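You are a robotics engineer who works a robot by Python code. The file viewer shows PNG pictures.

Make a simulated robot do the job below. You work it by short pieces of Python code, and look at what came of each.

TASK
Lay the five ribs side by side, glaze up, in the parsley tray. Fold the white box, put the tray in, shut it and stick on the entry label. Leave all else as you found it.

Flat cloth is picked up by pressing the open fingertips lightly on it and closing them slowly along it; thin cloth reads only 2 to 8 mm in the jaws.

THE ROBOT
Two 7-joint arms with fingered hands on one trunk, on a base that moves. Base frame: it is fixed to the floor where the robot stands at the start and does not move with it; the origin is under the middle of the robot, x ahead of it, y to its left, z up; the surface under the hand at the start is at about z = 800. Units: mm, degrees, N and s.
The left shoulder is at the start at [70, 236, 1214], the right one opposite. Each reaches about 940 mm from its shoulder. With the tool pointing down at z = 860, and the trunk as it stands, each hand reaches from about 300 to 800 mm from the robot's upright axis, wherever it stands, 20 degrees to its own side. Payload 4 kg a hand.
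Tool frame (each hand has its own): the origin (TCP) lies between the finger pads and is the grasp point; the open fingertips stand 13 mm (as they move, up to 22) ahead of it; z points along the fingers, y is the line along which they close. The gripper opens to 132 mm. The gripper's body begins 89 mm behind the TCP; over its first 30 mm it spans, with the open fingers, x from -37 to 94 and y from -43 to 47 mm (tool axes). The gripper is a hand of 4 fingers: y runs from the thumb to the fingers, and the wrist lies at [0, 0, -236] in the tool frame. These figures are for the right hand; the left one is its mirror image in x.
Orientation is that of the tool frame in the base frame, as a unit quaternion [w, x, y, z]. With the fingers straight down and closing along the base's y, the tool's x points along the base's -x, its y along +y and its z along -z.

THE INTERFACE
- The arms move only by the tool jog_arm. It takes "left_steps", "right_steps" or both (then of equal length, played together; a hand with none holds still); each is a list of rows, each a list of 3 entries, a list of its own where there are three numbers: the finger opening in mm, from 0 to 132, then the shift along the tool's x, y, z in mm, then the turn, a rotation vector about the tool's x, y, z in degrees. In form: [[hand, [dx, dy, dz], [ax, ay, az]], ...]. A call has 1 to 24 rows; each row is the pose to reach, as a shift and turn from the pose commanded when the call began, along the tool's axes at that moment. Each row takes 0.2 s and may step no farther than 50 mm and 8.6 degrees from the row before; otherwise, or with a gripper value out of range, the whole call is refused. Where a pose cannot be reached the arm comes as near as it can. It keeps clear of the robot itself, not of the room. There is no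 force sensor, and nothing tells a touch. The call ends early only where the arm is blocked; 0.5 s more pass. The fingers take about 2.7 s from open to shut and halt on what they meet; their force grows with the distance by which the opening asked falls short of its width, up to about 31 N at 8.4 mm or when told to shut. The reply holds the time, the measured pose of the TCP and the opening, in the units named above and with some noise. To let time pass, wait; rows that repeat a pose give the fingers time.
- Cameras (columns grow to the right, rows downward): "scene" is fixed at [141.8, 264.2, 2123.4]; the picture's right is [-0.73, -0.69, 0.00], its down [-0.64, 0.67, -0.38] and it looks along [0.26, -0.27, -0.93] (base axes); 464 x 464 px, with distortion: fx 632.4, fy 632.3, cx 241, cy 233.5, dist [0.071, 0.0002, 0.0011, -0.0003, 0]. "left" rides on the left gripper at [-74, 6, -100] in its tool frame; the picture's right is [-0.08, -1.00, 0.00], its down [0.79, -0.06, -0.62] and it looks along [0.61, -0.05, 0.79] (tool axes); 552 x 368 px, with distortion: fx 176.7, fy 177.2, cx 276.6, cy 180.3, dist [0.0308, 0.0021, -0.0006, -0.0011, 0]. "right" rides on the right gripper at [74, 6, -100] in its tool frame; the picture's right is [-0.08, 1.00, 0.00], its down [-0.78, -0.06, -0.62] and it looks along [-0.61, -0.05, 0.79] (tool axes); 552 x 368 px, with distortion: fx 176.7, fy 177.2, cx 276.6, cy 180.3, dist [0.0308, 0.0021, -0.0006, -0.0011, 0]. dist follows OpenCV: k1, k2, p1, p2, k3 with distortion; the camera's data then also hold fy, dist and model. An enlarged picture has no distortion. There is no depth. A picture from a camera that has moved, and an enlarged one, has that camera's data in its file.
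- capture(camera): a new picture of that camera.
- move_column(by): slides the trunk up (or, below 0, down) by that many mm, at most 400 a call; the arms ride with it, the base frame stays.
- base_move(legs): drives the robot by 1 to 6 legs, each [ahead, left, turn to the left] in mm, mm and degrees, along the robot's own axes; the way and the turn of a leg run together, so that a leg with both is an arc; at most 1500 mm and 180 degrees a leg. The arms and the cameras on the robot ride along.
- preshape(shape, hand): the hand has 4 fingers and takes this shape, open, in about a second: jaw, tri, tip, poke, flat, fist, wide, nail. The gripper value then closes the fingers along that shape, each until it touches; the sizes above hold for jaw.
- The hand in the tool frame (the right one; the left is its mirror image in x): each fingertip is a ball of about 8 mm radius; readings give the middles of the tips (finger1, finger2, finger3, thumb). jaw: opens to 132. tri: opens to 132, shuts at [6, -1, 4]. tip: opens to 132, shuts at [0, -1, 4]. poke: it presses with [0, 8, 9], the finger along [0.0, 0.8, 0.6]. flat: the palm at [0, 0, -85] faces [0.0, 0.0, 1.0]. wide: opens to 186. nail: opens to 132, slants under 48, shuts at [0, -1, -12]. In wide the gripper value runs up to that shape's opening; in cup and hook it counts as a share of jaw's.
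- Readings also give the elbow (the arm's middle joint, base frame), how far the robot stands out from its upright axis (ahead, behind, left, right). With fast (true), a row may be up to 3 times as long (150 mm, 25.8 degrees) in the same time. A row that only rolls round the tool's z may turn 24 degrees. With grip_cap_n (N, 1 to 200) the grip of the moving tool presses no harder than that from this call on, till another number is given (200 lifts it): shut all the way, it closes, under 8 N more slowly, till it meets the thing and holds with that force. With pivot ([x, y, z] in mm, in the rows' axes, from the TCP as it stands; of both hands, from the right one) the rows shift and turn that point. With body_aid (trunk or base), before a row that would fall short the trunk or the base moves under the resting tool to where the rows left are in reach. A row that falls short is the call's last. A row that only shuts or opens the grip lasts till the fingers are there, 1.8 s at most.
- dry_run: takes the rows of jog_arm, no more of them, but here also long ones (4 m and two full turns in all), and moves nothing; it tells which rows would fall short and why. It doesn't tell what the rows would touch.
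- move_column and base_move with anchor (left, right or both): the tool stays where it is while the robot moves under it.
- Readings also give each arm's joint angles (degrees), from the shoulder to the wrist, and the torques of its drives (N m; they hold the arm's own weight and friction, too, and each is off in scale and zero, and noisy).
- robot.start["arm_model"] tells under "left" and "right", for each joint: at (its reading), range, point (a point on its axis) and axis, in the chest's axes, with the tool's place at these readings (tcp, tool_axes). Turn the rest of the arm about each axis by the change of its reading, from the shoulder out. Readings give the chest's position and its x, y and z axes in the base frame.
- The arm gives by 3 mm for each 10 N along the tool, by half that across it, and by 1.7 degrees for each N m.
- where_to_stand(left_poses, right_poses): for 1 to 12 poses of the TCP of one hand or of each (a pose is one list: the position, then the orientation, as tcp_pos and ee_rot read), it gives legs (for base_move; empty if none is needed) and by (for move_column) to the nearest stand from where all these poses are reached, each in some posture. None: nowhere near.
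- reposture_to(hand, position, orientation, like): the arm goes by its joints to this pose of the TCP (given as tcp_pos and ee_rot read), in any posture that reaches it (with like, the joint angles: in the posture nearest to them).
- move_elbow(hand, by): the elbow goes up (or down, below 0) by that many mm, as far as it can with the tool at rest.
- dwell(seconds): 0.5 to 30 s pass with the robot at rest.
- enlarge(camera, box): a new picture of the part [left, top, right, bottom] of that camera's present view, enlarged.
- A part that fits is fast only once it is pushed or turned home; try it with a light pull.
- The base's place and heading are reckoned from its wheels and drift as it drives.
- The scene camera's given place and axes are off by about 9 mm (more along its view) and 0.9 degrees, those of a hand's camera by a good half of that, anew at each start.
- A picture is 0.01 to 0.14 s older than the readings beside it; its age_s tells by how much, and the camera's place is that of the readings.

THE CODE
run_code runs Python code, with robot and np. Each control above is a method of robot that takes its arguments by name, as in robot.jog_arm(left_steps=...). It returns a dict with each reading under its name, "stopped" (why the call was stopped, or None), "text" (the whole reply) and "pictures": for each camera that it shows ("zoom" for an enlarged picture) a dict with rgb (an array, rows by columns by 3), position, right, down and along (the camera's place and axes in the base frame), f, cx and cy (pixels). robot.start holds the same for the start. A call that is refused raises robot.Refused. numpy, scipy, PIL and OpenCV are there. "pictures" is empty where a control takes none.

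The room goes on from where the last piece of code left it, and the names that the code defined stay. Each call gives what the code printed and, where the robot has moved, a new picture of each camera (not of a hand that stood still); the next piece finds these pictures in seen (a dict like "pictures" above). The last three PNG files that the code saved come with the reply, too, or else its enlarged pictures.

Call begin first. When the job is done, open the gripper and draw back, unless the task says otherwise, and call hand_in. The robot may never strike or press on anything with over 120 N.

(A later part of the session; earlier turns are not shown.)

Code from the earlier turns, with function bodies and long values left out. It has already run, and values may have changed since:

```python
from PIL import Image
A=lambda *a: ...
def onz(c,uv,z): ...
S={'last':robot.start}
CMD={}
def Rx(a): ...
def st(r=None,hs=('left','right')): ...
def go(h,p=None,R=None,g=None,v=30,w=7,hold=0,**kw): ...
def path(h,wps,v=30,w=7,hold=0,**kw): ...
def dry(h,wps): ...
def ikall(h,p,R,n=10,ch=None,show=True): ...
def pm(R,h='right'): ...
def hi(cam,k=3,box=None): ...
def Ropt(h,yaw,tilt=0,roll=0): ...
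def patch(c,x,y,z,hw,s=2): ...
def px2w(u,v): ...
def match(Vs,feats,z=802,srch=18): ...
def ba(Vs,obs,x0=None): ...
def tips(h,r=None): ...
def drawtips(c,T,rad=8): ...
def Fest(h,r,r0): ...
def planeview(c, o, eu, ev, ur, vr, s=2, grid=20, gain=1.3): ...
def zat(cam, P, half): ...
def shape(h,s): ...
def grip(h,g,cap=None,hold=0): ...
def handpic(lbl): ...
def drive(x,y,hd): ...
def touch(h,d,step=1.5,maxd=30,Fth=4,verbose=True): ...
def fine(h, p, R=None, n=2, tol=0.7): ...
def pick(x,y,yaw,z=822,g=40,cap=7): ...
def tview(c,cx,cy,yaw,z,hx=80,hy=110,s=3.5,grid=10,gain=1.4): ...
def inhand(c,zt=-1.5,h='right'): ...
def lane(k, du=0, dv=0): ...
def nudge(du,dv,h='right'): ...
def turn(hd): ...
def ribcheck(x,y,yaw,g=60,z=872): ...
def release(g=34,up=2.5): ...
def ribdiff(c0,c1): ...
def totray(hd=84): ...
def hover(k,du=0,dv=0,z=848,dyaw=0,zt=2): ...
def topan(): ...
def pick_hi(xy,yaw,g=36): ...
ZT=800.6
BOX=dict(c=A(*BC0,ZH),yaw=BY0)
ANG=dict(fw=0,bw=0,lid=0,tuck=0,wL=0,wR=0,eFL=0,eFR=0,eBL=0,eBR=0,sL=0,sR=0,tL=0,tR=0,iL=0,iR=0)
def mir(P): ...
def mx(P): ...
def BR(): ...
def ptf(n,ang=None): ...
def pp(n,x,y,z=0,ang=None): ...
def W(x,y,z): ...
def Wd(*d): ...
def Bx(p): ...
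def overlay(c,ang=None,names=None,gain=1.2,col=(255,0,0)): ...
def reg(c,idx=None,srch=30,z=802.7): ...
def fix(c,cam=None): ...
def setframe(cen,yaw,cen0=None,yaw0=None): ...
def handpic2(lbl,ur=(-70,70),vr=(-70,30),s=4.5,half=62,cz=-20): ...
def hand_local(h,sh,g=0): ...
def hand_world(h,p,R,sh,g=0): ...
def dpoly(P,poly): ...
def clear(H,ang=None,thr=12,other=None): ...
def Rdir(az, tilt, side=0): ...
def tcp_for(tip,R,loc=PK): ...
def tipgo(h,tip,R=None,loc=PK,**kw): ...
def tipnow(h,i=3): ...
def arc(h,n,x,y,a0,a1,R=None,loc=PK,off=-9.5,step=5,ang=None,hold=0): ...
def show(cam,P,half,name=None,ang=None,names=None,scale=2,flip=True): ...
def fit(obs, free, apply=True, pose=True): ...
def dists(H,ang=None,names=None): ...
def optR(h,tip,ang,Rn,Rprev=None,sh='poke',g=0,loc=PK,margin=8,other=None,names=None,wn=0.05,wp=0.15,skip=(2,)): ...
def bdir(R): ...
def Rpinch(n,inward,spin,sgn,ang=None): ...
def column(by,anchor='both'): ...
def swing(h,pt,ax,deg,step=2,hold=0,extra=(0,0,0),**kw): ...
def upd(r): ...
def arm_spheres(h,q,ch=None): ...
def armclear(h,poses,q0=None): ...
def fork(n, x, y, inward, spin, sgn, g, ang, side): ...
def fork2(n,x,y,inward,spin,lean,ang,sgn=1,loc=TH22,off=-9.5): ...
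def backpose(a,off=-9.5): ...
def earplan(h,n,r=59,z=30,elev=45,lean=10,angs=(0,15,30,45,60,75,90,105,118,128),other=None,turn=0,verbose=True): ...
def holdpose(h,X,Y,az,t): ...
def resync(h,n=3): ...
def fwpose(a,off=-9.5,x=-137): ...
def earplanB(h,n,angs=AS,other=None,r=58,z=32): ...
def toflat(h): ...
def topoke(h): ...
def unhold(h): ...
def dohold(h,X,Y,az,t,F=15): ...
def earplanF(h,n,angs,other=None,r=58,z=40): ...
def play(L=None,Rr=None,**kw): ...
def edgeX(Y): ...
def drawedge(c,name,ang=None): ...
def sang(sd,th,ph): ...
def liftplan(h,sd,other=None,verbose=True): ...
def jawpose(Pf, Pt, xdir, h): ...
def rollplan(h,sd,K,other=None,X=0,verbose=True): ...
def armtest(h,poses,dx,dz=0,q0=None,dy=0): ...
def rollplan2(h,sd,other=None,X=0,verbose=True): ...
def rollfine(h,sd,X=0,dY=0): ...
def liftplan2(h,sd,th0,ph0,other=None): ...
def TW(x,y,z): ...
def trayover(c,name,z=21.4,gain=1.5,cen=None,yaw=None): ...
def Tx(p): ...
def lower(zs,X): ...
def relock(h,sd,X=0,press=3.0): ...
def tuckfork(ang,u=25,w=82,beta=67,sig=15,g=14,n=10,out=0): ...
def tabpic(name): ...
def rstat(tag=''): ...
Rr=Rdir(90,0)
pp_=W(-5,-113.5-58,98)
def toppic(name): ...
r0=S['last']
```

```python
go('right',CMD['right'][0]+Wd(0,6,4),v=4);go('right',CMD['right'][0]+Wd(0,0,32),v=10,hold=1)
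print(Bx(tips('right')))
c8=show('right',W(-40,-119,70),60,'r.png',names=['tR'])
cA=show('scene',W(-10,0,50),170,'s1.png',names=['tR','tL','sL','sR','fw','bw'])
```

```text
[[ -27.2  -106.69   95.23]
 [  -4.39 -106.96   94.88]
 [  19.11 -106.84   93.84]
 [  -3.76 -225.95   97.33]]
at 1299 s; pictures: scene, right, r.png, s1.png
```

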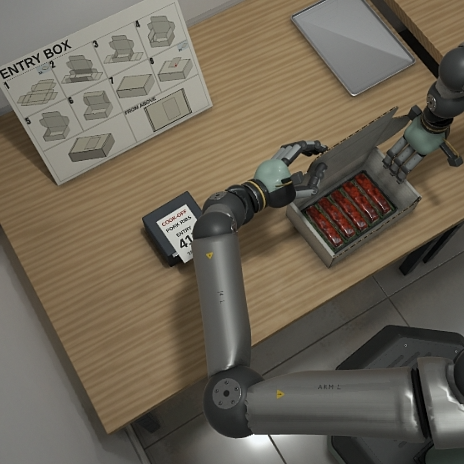

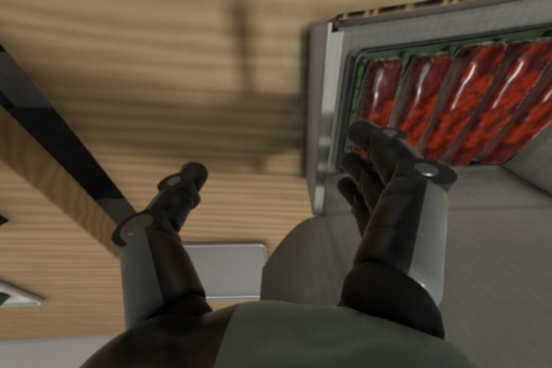

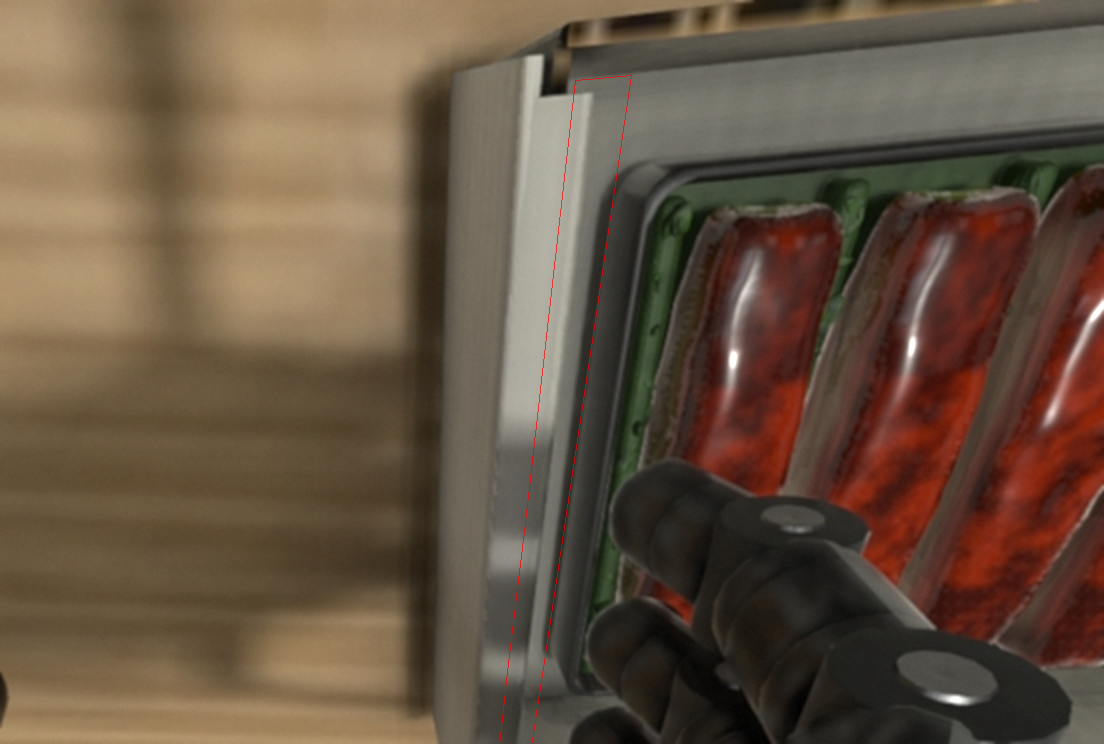

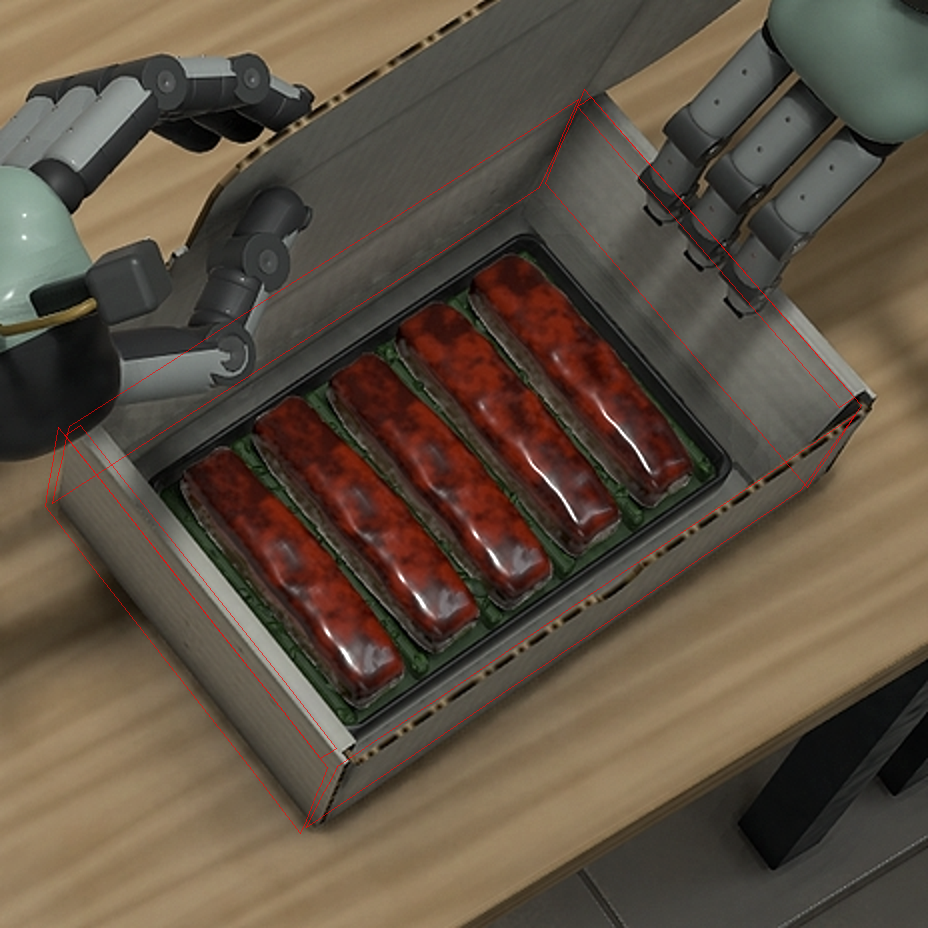

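```python
E=[onz(c8,uv,ZT+76.5) for uv in [(590,97),(560,400),(533,640)]];print([Bx(e).round(1).tolist() for e in E])
fit([(cA,'sR',(-79,-193.5),(874,398)),(cA,'sL',(-79,193.5),(341,757)),(cA,'base',(-78.5,121.5),(315,827)),(cA,'base',(78.5,121.5),(61,510)),(cA,'fw',(-149.5,-118.5),(869,407)),(cA,'fw',(-149.5,118.5),(352,762)),(c8,'sR',(-79,-193.5),(533,55))],['fw','sL','sR'],pose=True)
print([Bx(e).round(1).tolist() for e in E])
Ye=np.mean([Bx(e)[1] for e in E[1:]])
for k in range(2):
    T=Bx(tips('right'));go('right',CMD['right'][0]+Wd(0,Ye-1.8-T[:3,1].mean(),87-T[1,2]),v=4,hold=1)
r0=S['last'];rstat('start')
for i in range(9):
    r=go('right',CMD['right'][0]+A(0,0,-2.5),v=2.5,hold=0);rstat(i)
    if Fest('right',r,r0)[2]>24 or Bx(tips('right'))[1,2]<76: break
toppic('t1.png');c8=show('right',W(-40,-115,70),60,'r.png',names=['tR'])
```

```text
[[-73.2, -121.6, 76.5], [-36.6, -120.4, 76.5], [7.5, -119.6, 76.5]]
box [ 354.03 -344.61] -11.03 {'fw': np.float64(88.1), 'sL': np.float64(89.6), 'sR': np.float64(89.0)} res [0.7 1.9 0.3 2.7 0.8 0.7 1. ]
[[-73.6, -115.8, 76.5], [-36.9, -114.9, 76.5], [7.2, -114.3, 76.5]]
start 100.1 d 119.0 [[-4.1, -116.3, 87.4], [-4.3, -235.3, 89.8]] [ 1.4 -1.3  1.9] [-0. -0. -0.]
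0 100.1 d 119.0 [[-4.8, -115.6, 85.5], [-5.0, -234.6, 87.7]] [ 0.9 -0.5  2.4] [-0.5  0.6 -0. ]
1 100.1 d 119.0 [[-4.2, -116.1, 84.7], [-4.2, -235.1, 86.5]] [ 1.5 -1.1  3.9] [-0.4  0.9  3.5]
2 99.8 d 118.8 [[-4.4, -114.4, 83.9], [-5.5, -233.2, 84.6]] [1.6 0.5 5. ] [-1.5  1.   7.9]
3 99.1 d 118.7 [[-4.1, -114.9, 83.7], [-6.3, -233.6, 83.9]] [0.8 0.3 6.9] [-1.2  2.5  9.5]
4 100.5 d 118.9 [[-3.1, -114.5, 83.3], [-5.2, -233.4, 83.0]] [1.7 0.3 9. ] [-0.6  2.1 11. ]
5 100.2 d 118.4 [[-2.8, -112.8, 82.2], [-4.2, -231.2, 80.5]] [2.2 1.9 9.9] [-2.5  2.9 17.3]
6 100.4 d 116.6 [[-3.9, -116.3, 68.6], [-4.8, -232.9, 71.9]] [1.5 0.1 1.4] [-0.2  2.5  0.2]
at 1307 s; pictures: scene, right, t1.png, r.png
```

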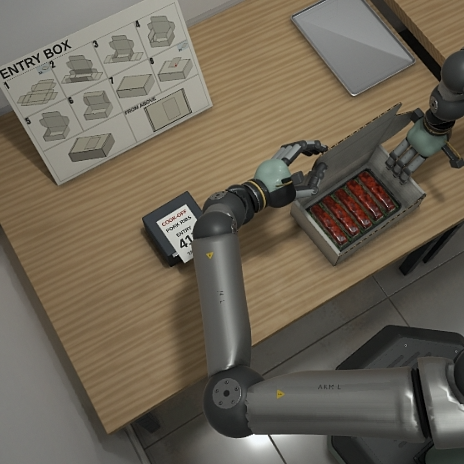

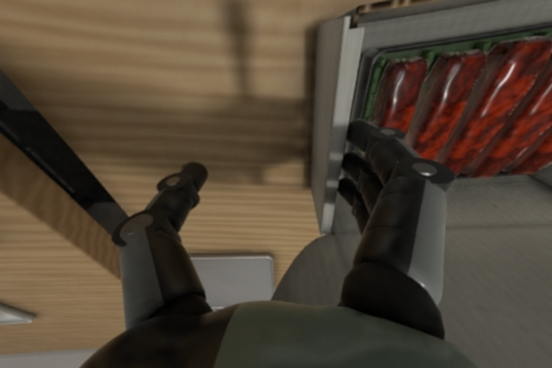

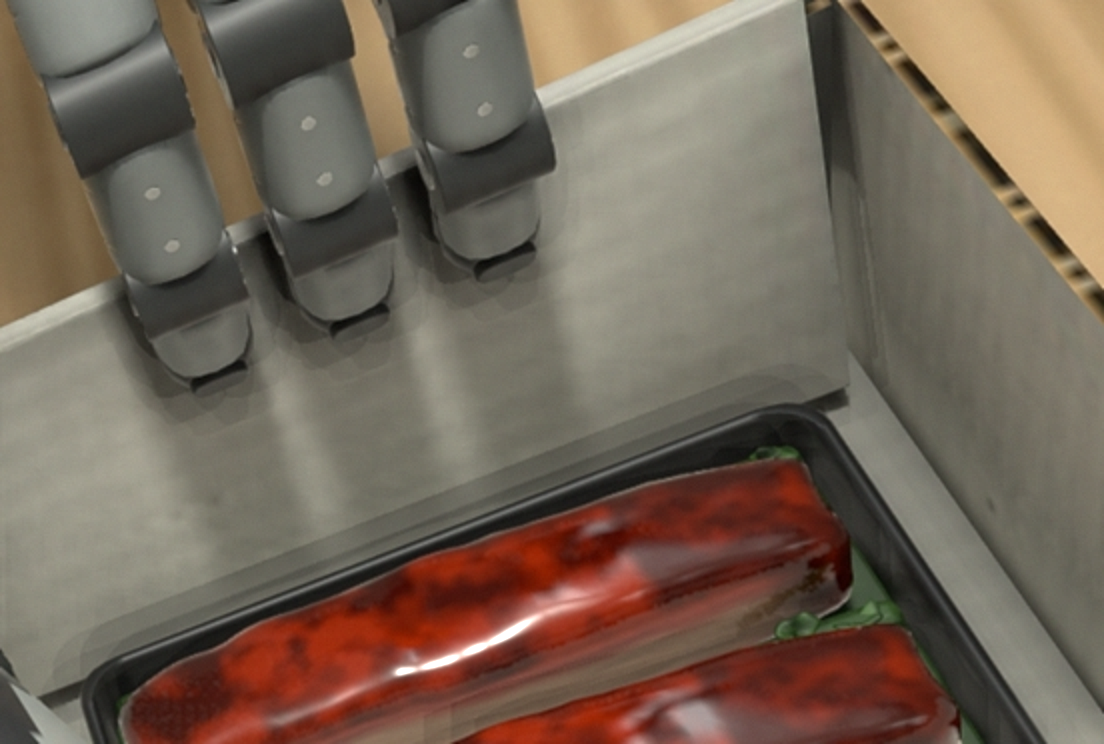

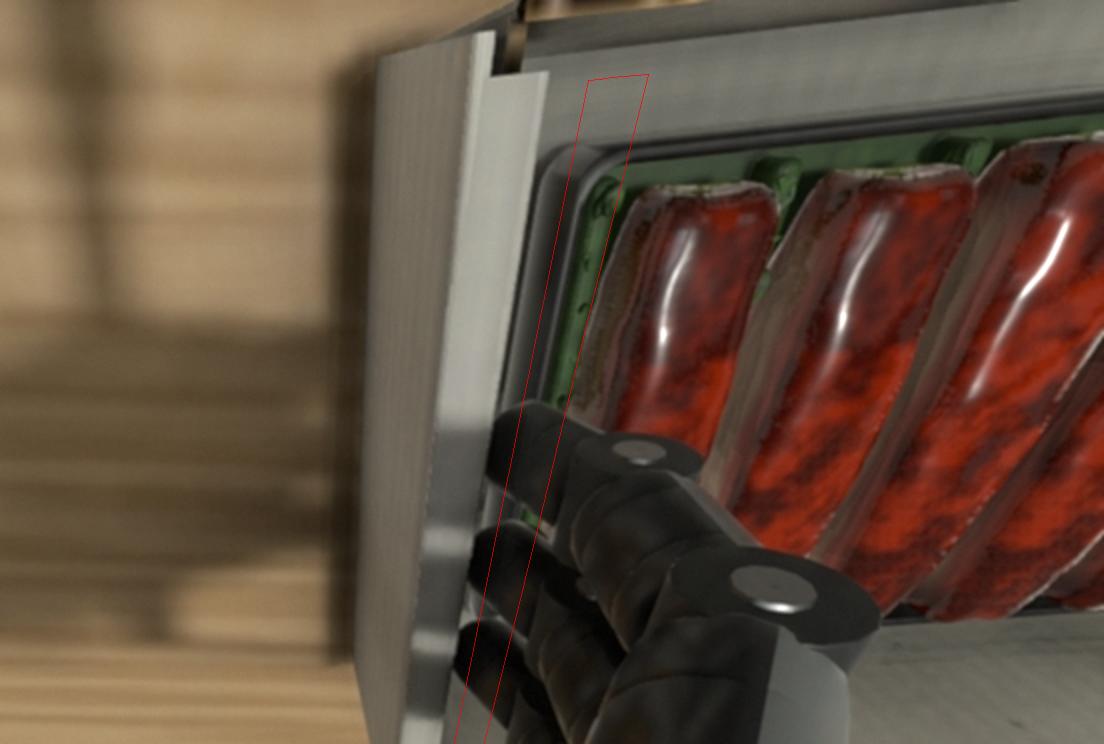

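```python
go('right',CMD['right'][0]+Wd(0,4,4),v=4);go('right',CMD['right'][0]+Wd(-5,-25,45)*A(0,0,1),v=10)
go('right',CMD['right'][0]+Wd(-10,-10,10),hold=1)
BOX['c']=BOX['c']+Wd(0,-11,0)
c8=show('right',W(-40,-119,70),60,'r.png',names=['tR'])
cA=show('scene',W(-10,0,50),170,'s1.png',names=['tR','tL','sL','sR','fw','bw'])
c7=toppic('t1.png')
```

```text
at 1310 s; pictures: scene, right, r.png, s1.png, t1.png
```

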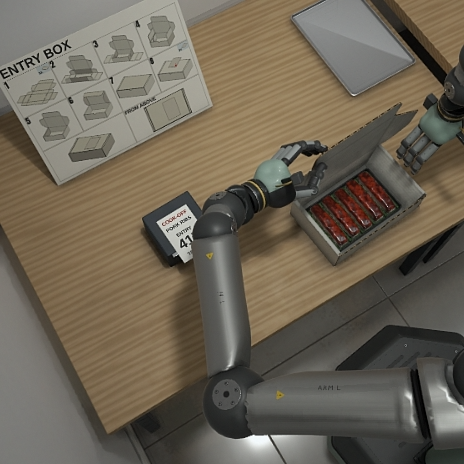

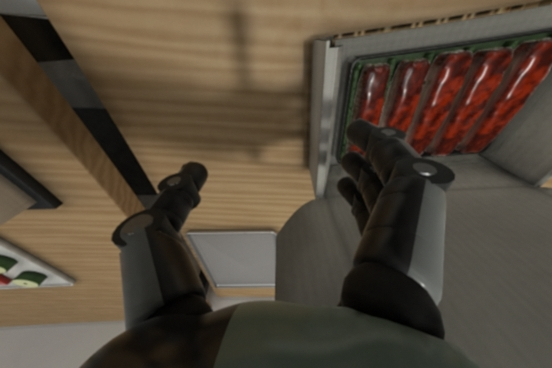

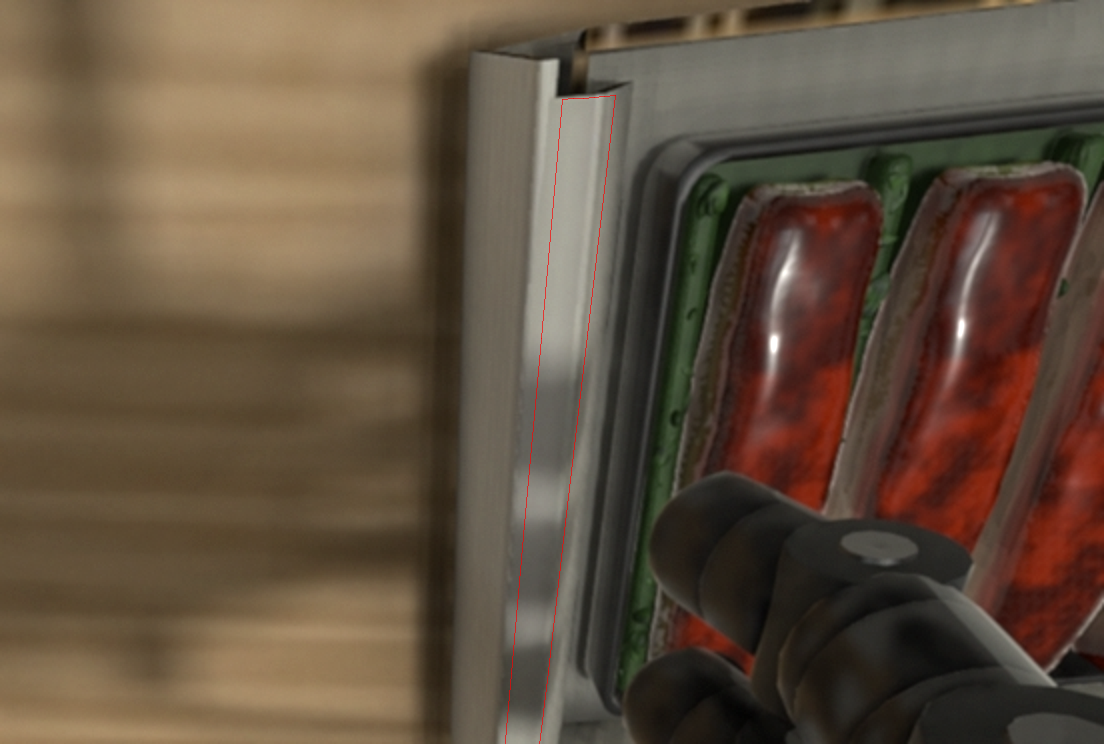

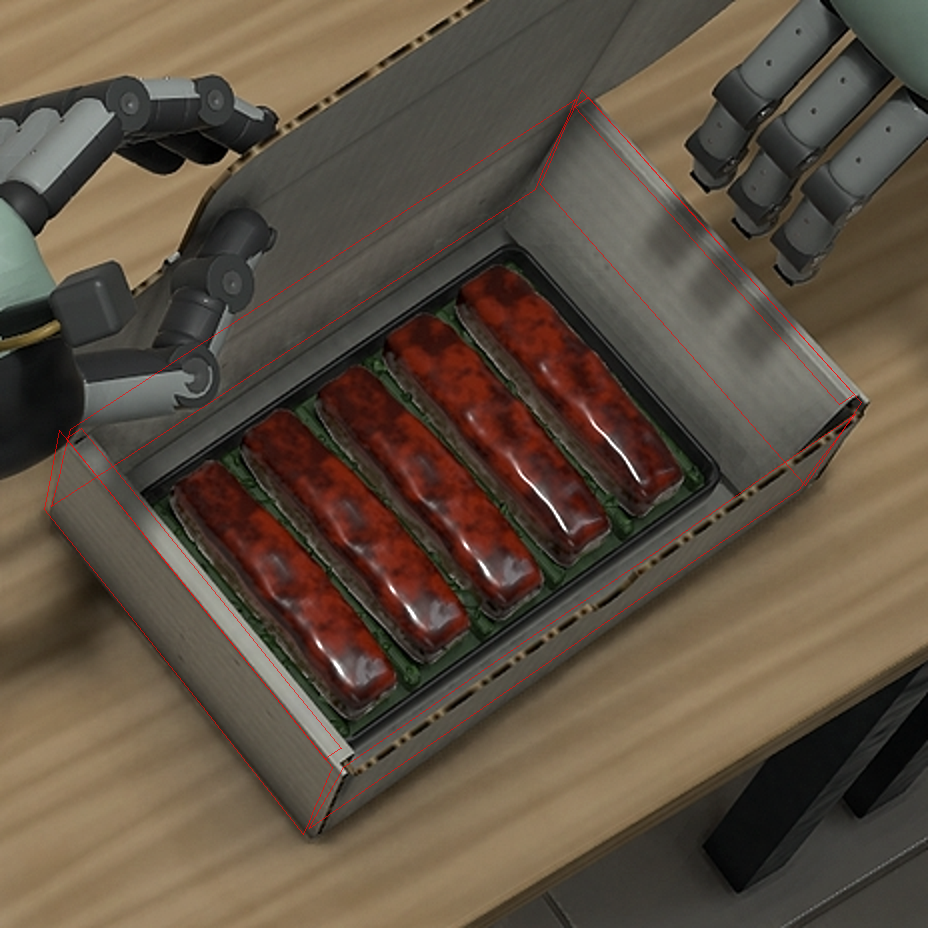

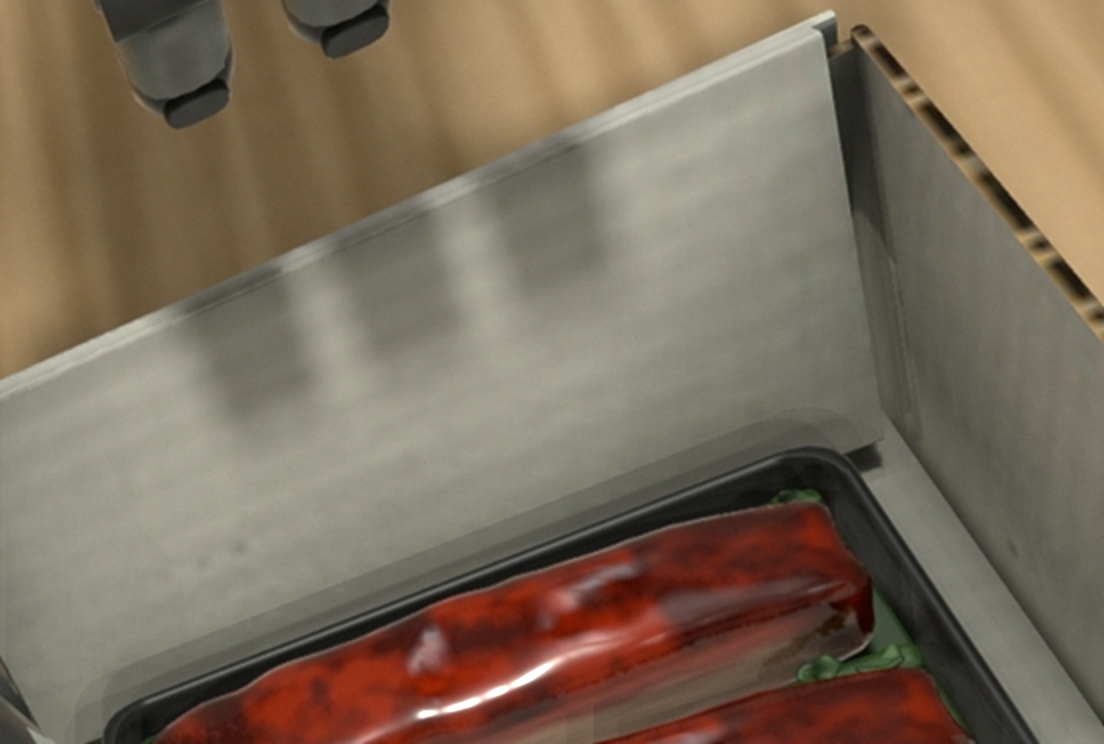

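```python
fit([(cA,'sR',(-79,-193.5),(868,403)),(cA,'sL',(-79,193.5),(341,771)),(cA,'base',(-78.5,121.5),(316,840)),(cA,'base',(78.5,121.5),(54,519)),(cA,'fw',(-149.5,-118.5),(863,412)),(cA,'fw',(-149.5,118.5),(352,775)),(c8,'sR',(-79,-193.5),(548,60))],['fw','sL','sR'],pose=True)
for t in (60,70,80):
    Rv=Rdir(0,t);pv=W(-190,-119,84)-Rv@A(74,6,-100)
    print(t,Bx(pv),clear(hand_world('right',pv,Rv,'jaw',30),thr=25));ikall('right',pv,Rv,n=6)
print(S['last']['right_joint angles'])
```

```text
box [ 349.26 -356.1 ] -10.31 {'fw': np.float64(88.1), 'sL': np.float64(89.0), 'sR': np.float64(88.9)} res [0.5 1.4 0.9 0.7 0.7 1.4 0.6]
60 [-106.4 -193.    28.8] table/ttip:-2
right [-28.  38. -48. 121.  53. -23.  14.] margin 23 elbow [-241. -683. 1060.]
right [-39.  26. -30. 122.  38. -19.   8.] margin 22 elbow [-295. -617. 1058.]
right [-18.  44. -61. 121.  63. -26.  18.] margin 21 elbow [-198. -714. 1062.]
right [159. 138. 123. 121.  60. -25.  17.] margin 9 elbow [-211. -706. 1061.]
70 [ -98.08 -193.     44.16] table/thumb:2
right [-30.  35. -45. 117.  53.  -9.  15.] margin 27 elbow [-254. -665. 1055.]
right [-39.  26. -31. 118.  40.  -6.  10.] margin 26 elbow [-294. -614. 1057.]
80 [ -92.56 -193.     60.73] table/thumb:8
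right [-32.  31. -42. 113.  52.   4.  15.] margin 31 elbow [-263. -645. 1050.]
right [-41.  18. -25. 114.  33.   9.   8.] margin 25 elbow [-309. -574. 1054.]
[100.5, 37.6, -117.9, 112.6, -67.1, -0.9, 75.9]
at 1310 s; pictures: none, as the robot has not moved
```

```python
Rv=Rdir(5,84);pv=W(-200,-119,86)-Rv@A(74,6,-100)
wps=[(W(-60,-215,140),Rdir(80,20)),(W(-110,-225,125),Rdir(50,50)),(pv+A(0,0,25),Rdir(15,75)),(pv,Rv)]
print(Bx(pv),clear(hand_world('right',pv,Rv,'jaw',30),thr=25));print(armclear('right',wps));s=dry('right',wps);print(s)
```

```text
[ -95.1  -184.11   69.58] table/thumb:14
['q=[  99.   67. -119.  123.  -52.    0.   65.] e=0 m=21 skewer=159 table2=268 box/table=188', 'q=[  86.   95. -138.  133.   -3.   -5.   52.] e=0 m=9 skewer=200 table2=170 box/table=228', 'q=[  25.   56. -118.  121.   84.  -16.   30.] e=0 m=0 skewer=251 table2=167 box/table=167', 'q=[  1.  45. -90. 107.  84.  -5.  27.] e=0 m=0 skewer=334 table2=185 box/table=143']
every row is in reach
right fingertips at the last pose, as now bent (base frame): [[237.0, -499.0, 929.0], [235.0, -522.0, 929.0], [232.0, -545.0, 929.0], [221.0, -521.0, 812.0]]
at 1310 s; pictures: scene
```

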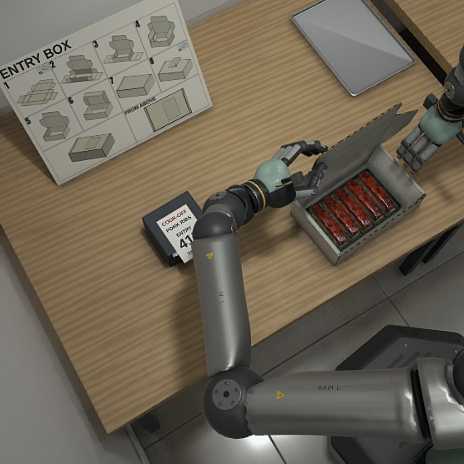

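```python
grip('right',24);path('right',wps,hold=2);st()
ce=show('right',W(-76,-118,66),16,names=[]);Image.fromarray(np.clip(ce['rgb']*1.5,0,255).astype(np.uint8)).save('e1.png')
print(Bx(ce['position']))
planeview(ce,W(-76,-118,72),Wd(0,-1,0),A(0,0,-1),(-14,14),(-10,14),s=30,grid=2,gain=1.5).save('e2.png')
```

```text
l: p=[ 430.7 -270.7 1056.9] err=[-1.12 -1.22  2.65] aerr=0.3 z=[-0.15 -0.96 -0.26] y=[ 0.8  -0.27  0.53] open=14.0 q=[ 59.  52. -72.  90. -35.  43. 103.] elb=[ 213.  183. 1216.]
r: p=[ 223.1 -522.2  872.1] err=[ 0.35 -1.98  1.92] aerr=0.2 z=[ 0.99 -0.09 -0.1 ] y=[ 0.1  -0.01  0.99] open=24.5 q=[  1.  45. -90. 107.  84.  -4.  28.] elb=[-125. -725. 1056.]
t 1317.4 base [-132.9, -263.9, -8.2] chest z 1327.4 stopped None
[-201.15 -122.3    87.93]
at 1317 s; pictures: scene, right, e1.png, e2.png
```

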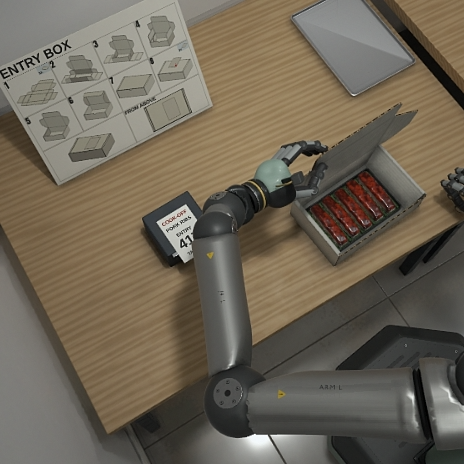

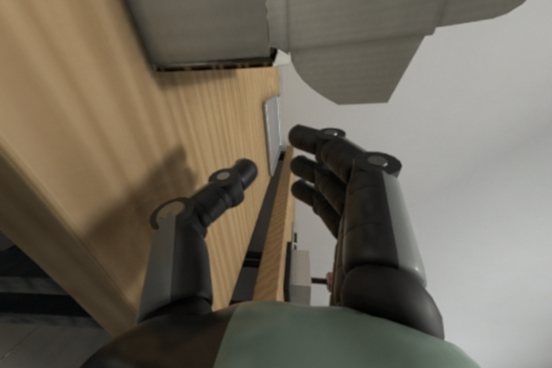

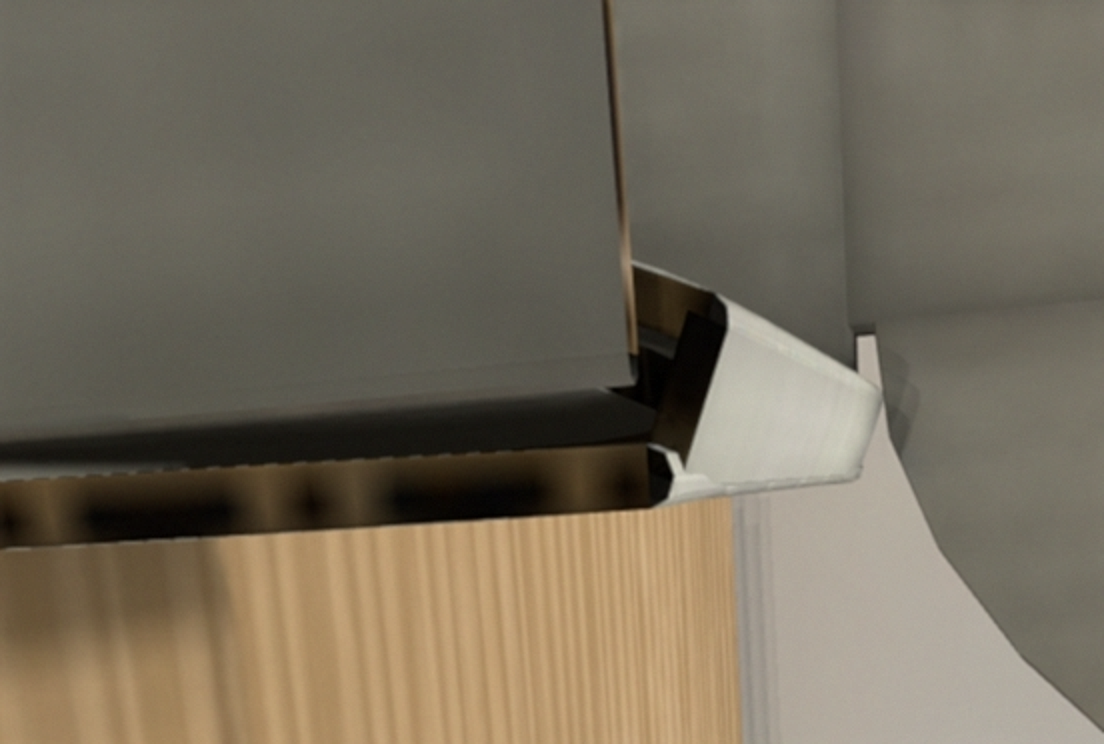

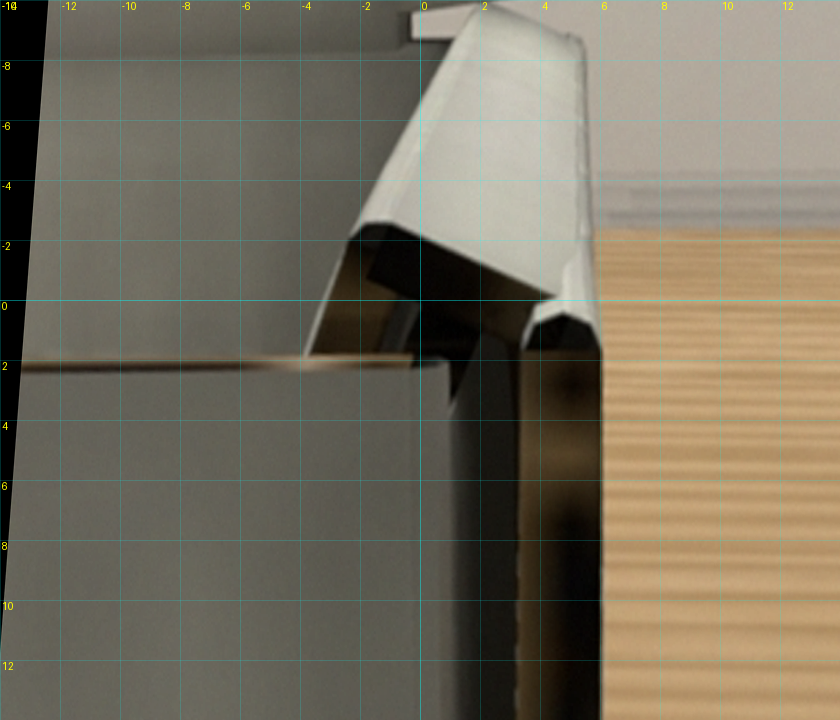

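```python
ANG.update({'tR':68,'iR':92,'sR':89})
def diag(zc,t=42,g=14,X=-5,psi=38):
    R=Rdir(90,t);c=W(X,-115.5,zc);Pf=c+8*(Wd(0,np.sin(np.radians(psi)),0)+A(0,0,np.cos(np.radians(psi))))
    return Pf-R@A(0,g/2+8,5),R
for t in (35,42):
    p,R=diag(76.5,t);print(t,Bx(p+R@A(0,15,5)),Bx(p+R@A(0,-16,3.5)),clear(hand_world('right',p,R,'jaw',14),thr=12))
    back=wps[::-1][1:]+[(p+A(0,0,50),R),(p,R)]
    print(armclear('right',back)[-3:])
print(dry('right',back))
```

```text
35 [  -5.   -110.57   82.8 ] [  -5.   -136.83   66.25] eFR/ftip:8 eFR/ttip:12 sR/ftip:7 sR/ttip:5 tR/ftip:0 tR/ttip:6 iR/ftip:0
['q=[ 59.  68. -72. 121. -69.  -5.  60.] e=0 m=15 skewer=152 table2=268 box/table=188', 'q=[ 58.  56. -72. 106. -60.   6.  45.] e=0 m=24 skewer=116 table2=246 box/table=110', 'q=[ 54.  54. -74. 100. -56.   4.  39.] e=0 m=28 skewer=102 table2=204 box/table=76']
42 [  -5.   -110.57   82.8 ] [  -5.   -134.62   63.18] eFR/ftip:8 eFR/ttip:8 sR/ftip:7 sR/ttip:3 tR/ftip:0 tR/ttip:6 iR/ftip:0
['q=[ 59.  68. -72. 121. -69.  -5.  60.] e=0 m=15 skewer=152 table2=268 box/table=188', 'q=[ 54.  58. -71. 104. -55.  12.  41.] e=0 m=29 skewer=101 table2=219 box/table=109', 'q=[ 51.  56. -74.  98. -51.  11.  35.] e=0 m=33 skewer=90 table2=175 box/table=82']
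every row is in reach
right fingertips at the last pose, as now bent (base frame): [[303.0, -457.0, 888.0], [326.0, -461.0, 888.0], [348.0, -465.0, 888.0], [320.0, -492.0, 863.0]]
at 1317 s; pictures: scene
```

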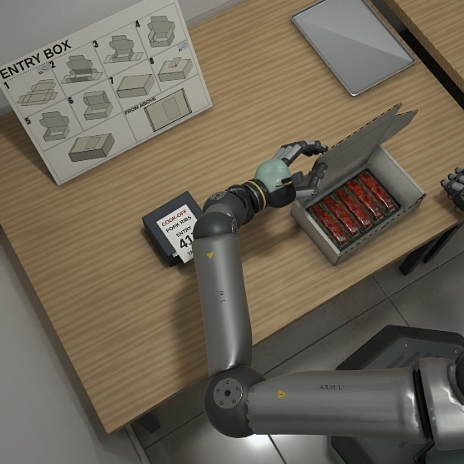

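```python
p,R=diag(76.5,42)
path('right',wps[::-1][1:]+[(p+Wd(-10,-10,50),R)],hold=0);grip('right',14,cap=200)
go('right',p+A(0,0,7),R,v=12,hold=2)
for k in range(2):
    T=Bx(tips('right'));go('right',CMD['right'][0]+Wd(0,-122.6-(T[:3,1].mean()+T[3,1])/2,86-T[1,2]),v=4,hold=1)
r0=S['last'];rstat('start');print(Bx(tips('right')))
toppic('t0.png')
go('right',CMD['right'][0]+A(0,0,-4),v=2,hold=0);rstat('c')
go('right',CMD['right'][0]+A(0,0,-2),g=9,hold=1);rstat('g')
toppic('t1.png');c8=show('right',W(-30,-118,70),50,'r.png',names=[])
```

```text
start 14.4 d 24.0 [[-4.3, -110.3, 85.3], [-4.1, -134.2, 65.9]] [ 0.6 -0.3  0.7] [-0. -0. -0.]
[[ -27.3  -110.09   84.6 ]
 [  -4.31 -110.26   85.33]
 [  18.69 -109.75   85.47]
 [  -4.12 -134.21   65.9 ]]
c 14.4 d 24.0 [[-4.7, -111.0, 82.6], [-4.6, -135.0, 63.2]] [-0. -1.  2.] [-0.1 -0.5  1.9]
g 12.4 d 19.6 [[-4.1, -112.0, 79.8], [-4.0, -131.6, 68.4]] [ 1.4 -1.4  2.5] [-0.1  1.4  3.1]
at 1329 s; pictures: scene, right, t0.png, t1.png, r.png
```

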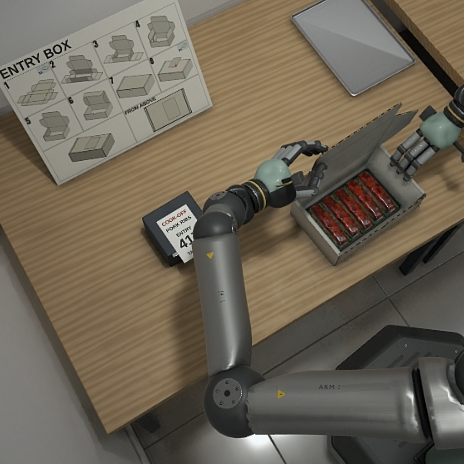

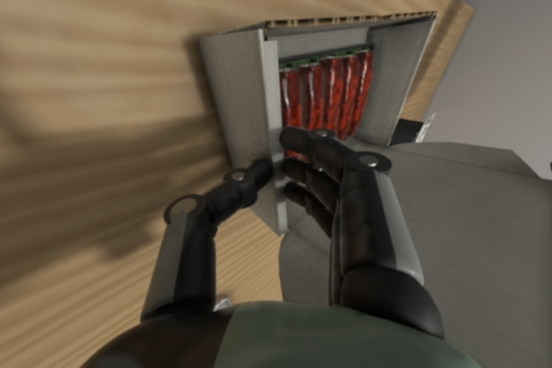

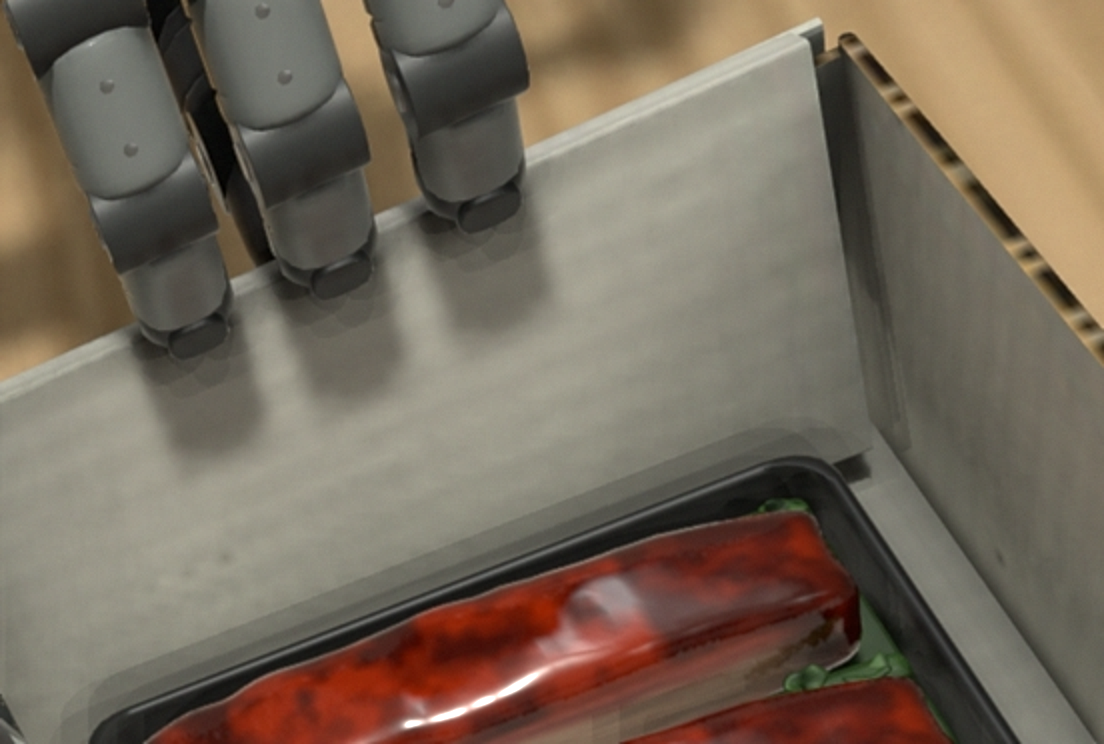

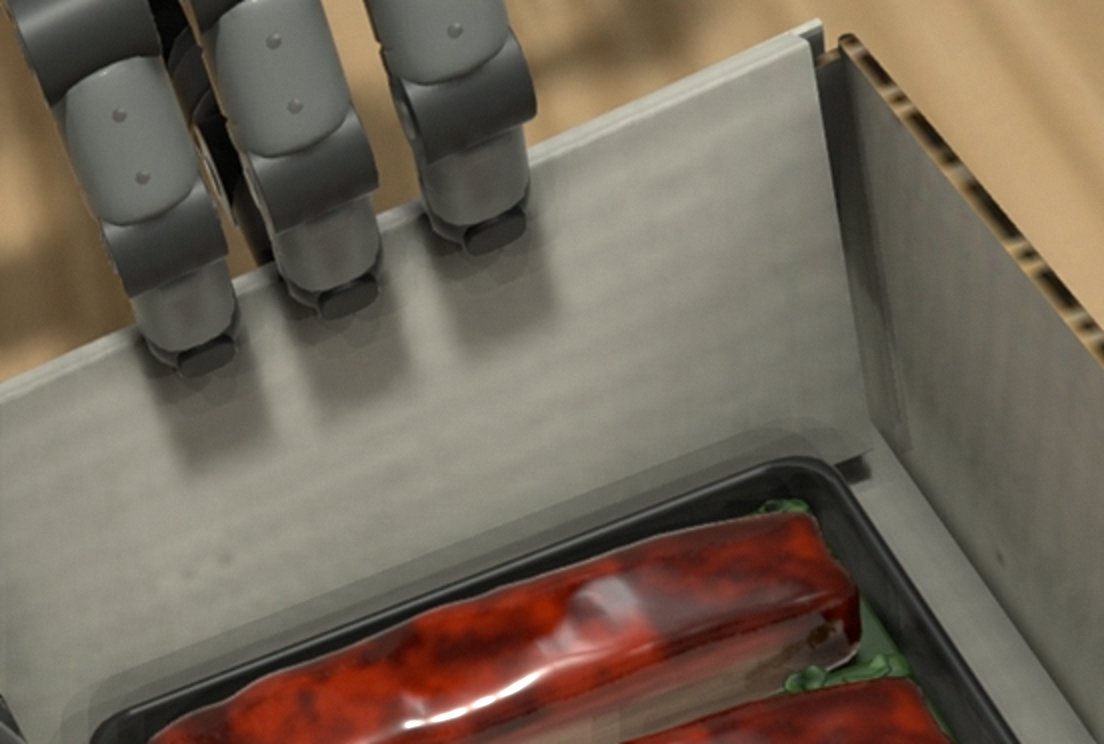

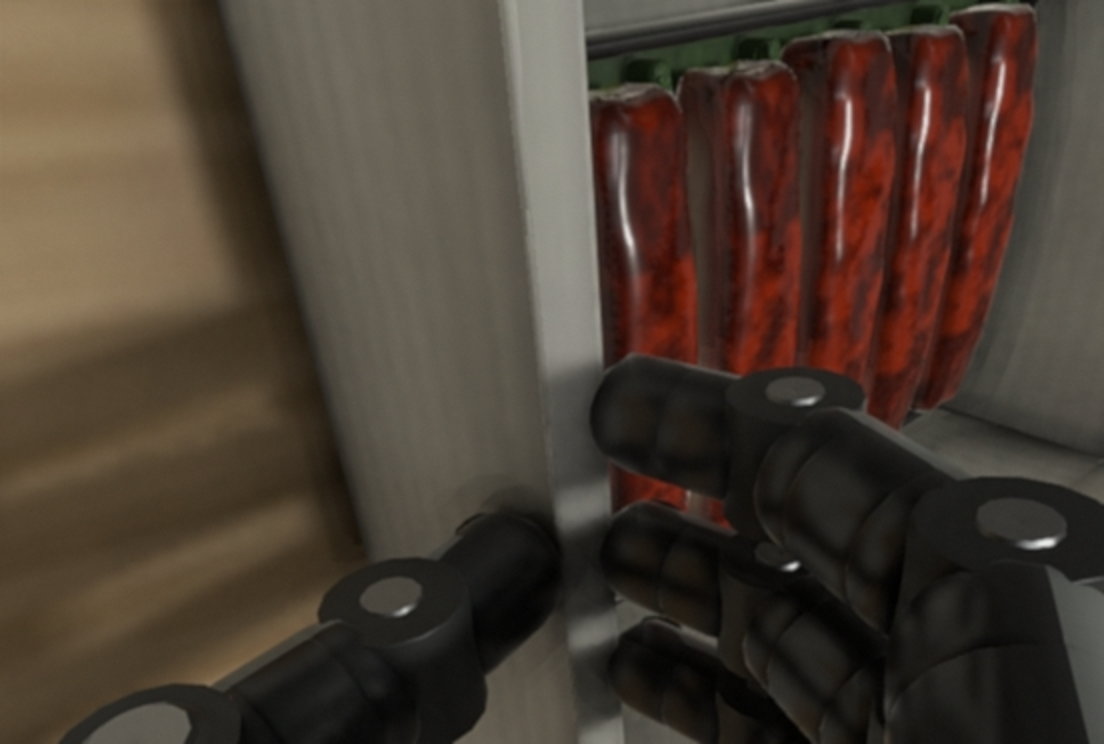

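```python
import inspect
print(BOX, ANG)
st()
```

```text
{'c': array([ 349.26, -356.1 ,  801.7 ]), 'yaw': np.float64(-10.306976838758374)} {'fw': np.float64(88.05929245707246), 'bw': 91, 'lid': 4, 'tuck': 4, 'wL': np.float64(0.34881560718621074), 'wR': np.float64(12.10776403033283), 'eFL': 90, 'eFR': 90, 'eBL': 90, 'eBR': 90, 'sL': np.float64(88.97601065215052), 'sR': 89, 'tL': 90, 'tR': 68, 'iL': 89, 'iR': 92}
l: p=[ 430.7 -271.  1056.8] err=[-1.12 -1.52  2.55] aerr=0.3 z=[-0.15 -0.96 -0.26] y=[ 0.8  -0.27  0.53] open=16.3 q=[ 59.  52. -72.  91. -35.  43. 103.] elb=[ 213.  180. 1212.]
r: p=[ 323.5 -478.8  875.6] err=[ 1.38 -1.39  2.54] aerr=0.3 z=[ 0.12  0.66 -0.74] y=[0.13 0.73 0.67] open=12.4 q=[ 44.  55. -64.  99. -55.   8.  33.] elb=[  26. -797. 1175.]
t 1329.2 base [-132.9, -263.9, -8.1] chest z 1327.2 stopped None
at 1329 s; pictures: none, as the robot has not moved
```

```python
rstat('now')
c=toppic('a.png')
c=show('right',W(-10,-115,65),50,'b.png',names=[])
c=show('scene',W(0,0,60),260,'c.png',names=[])
```

```text
now 12.4 d 19.6 [[-4.1, -112.0, 79.8], [-4.0, -131.6, 68.4]] [ 1.4 -1.4  2.5] [-0.1  1.4  3.1]
at 1329 s; pictures: a.png, b.png, c.png
```

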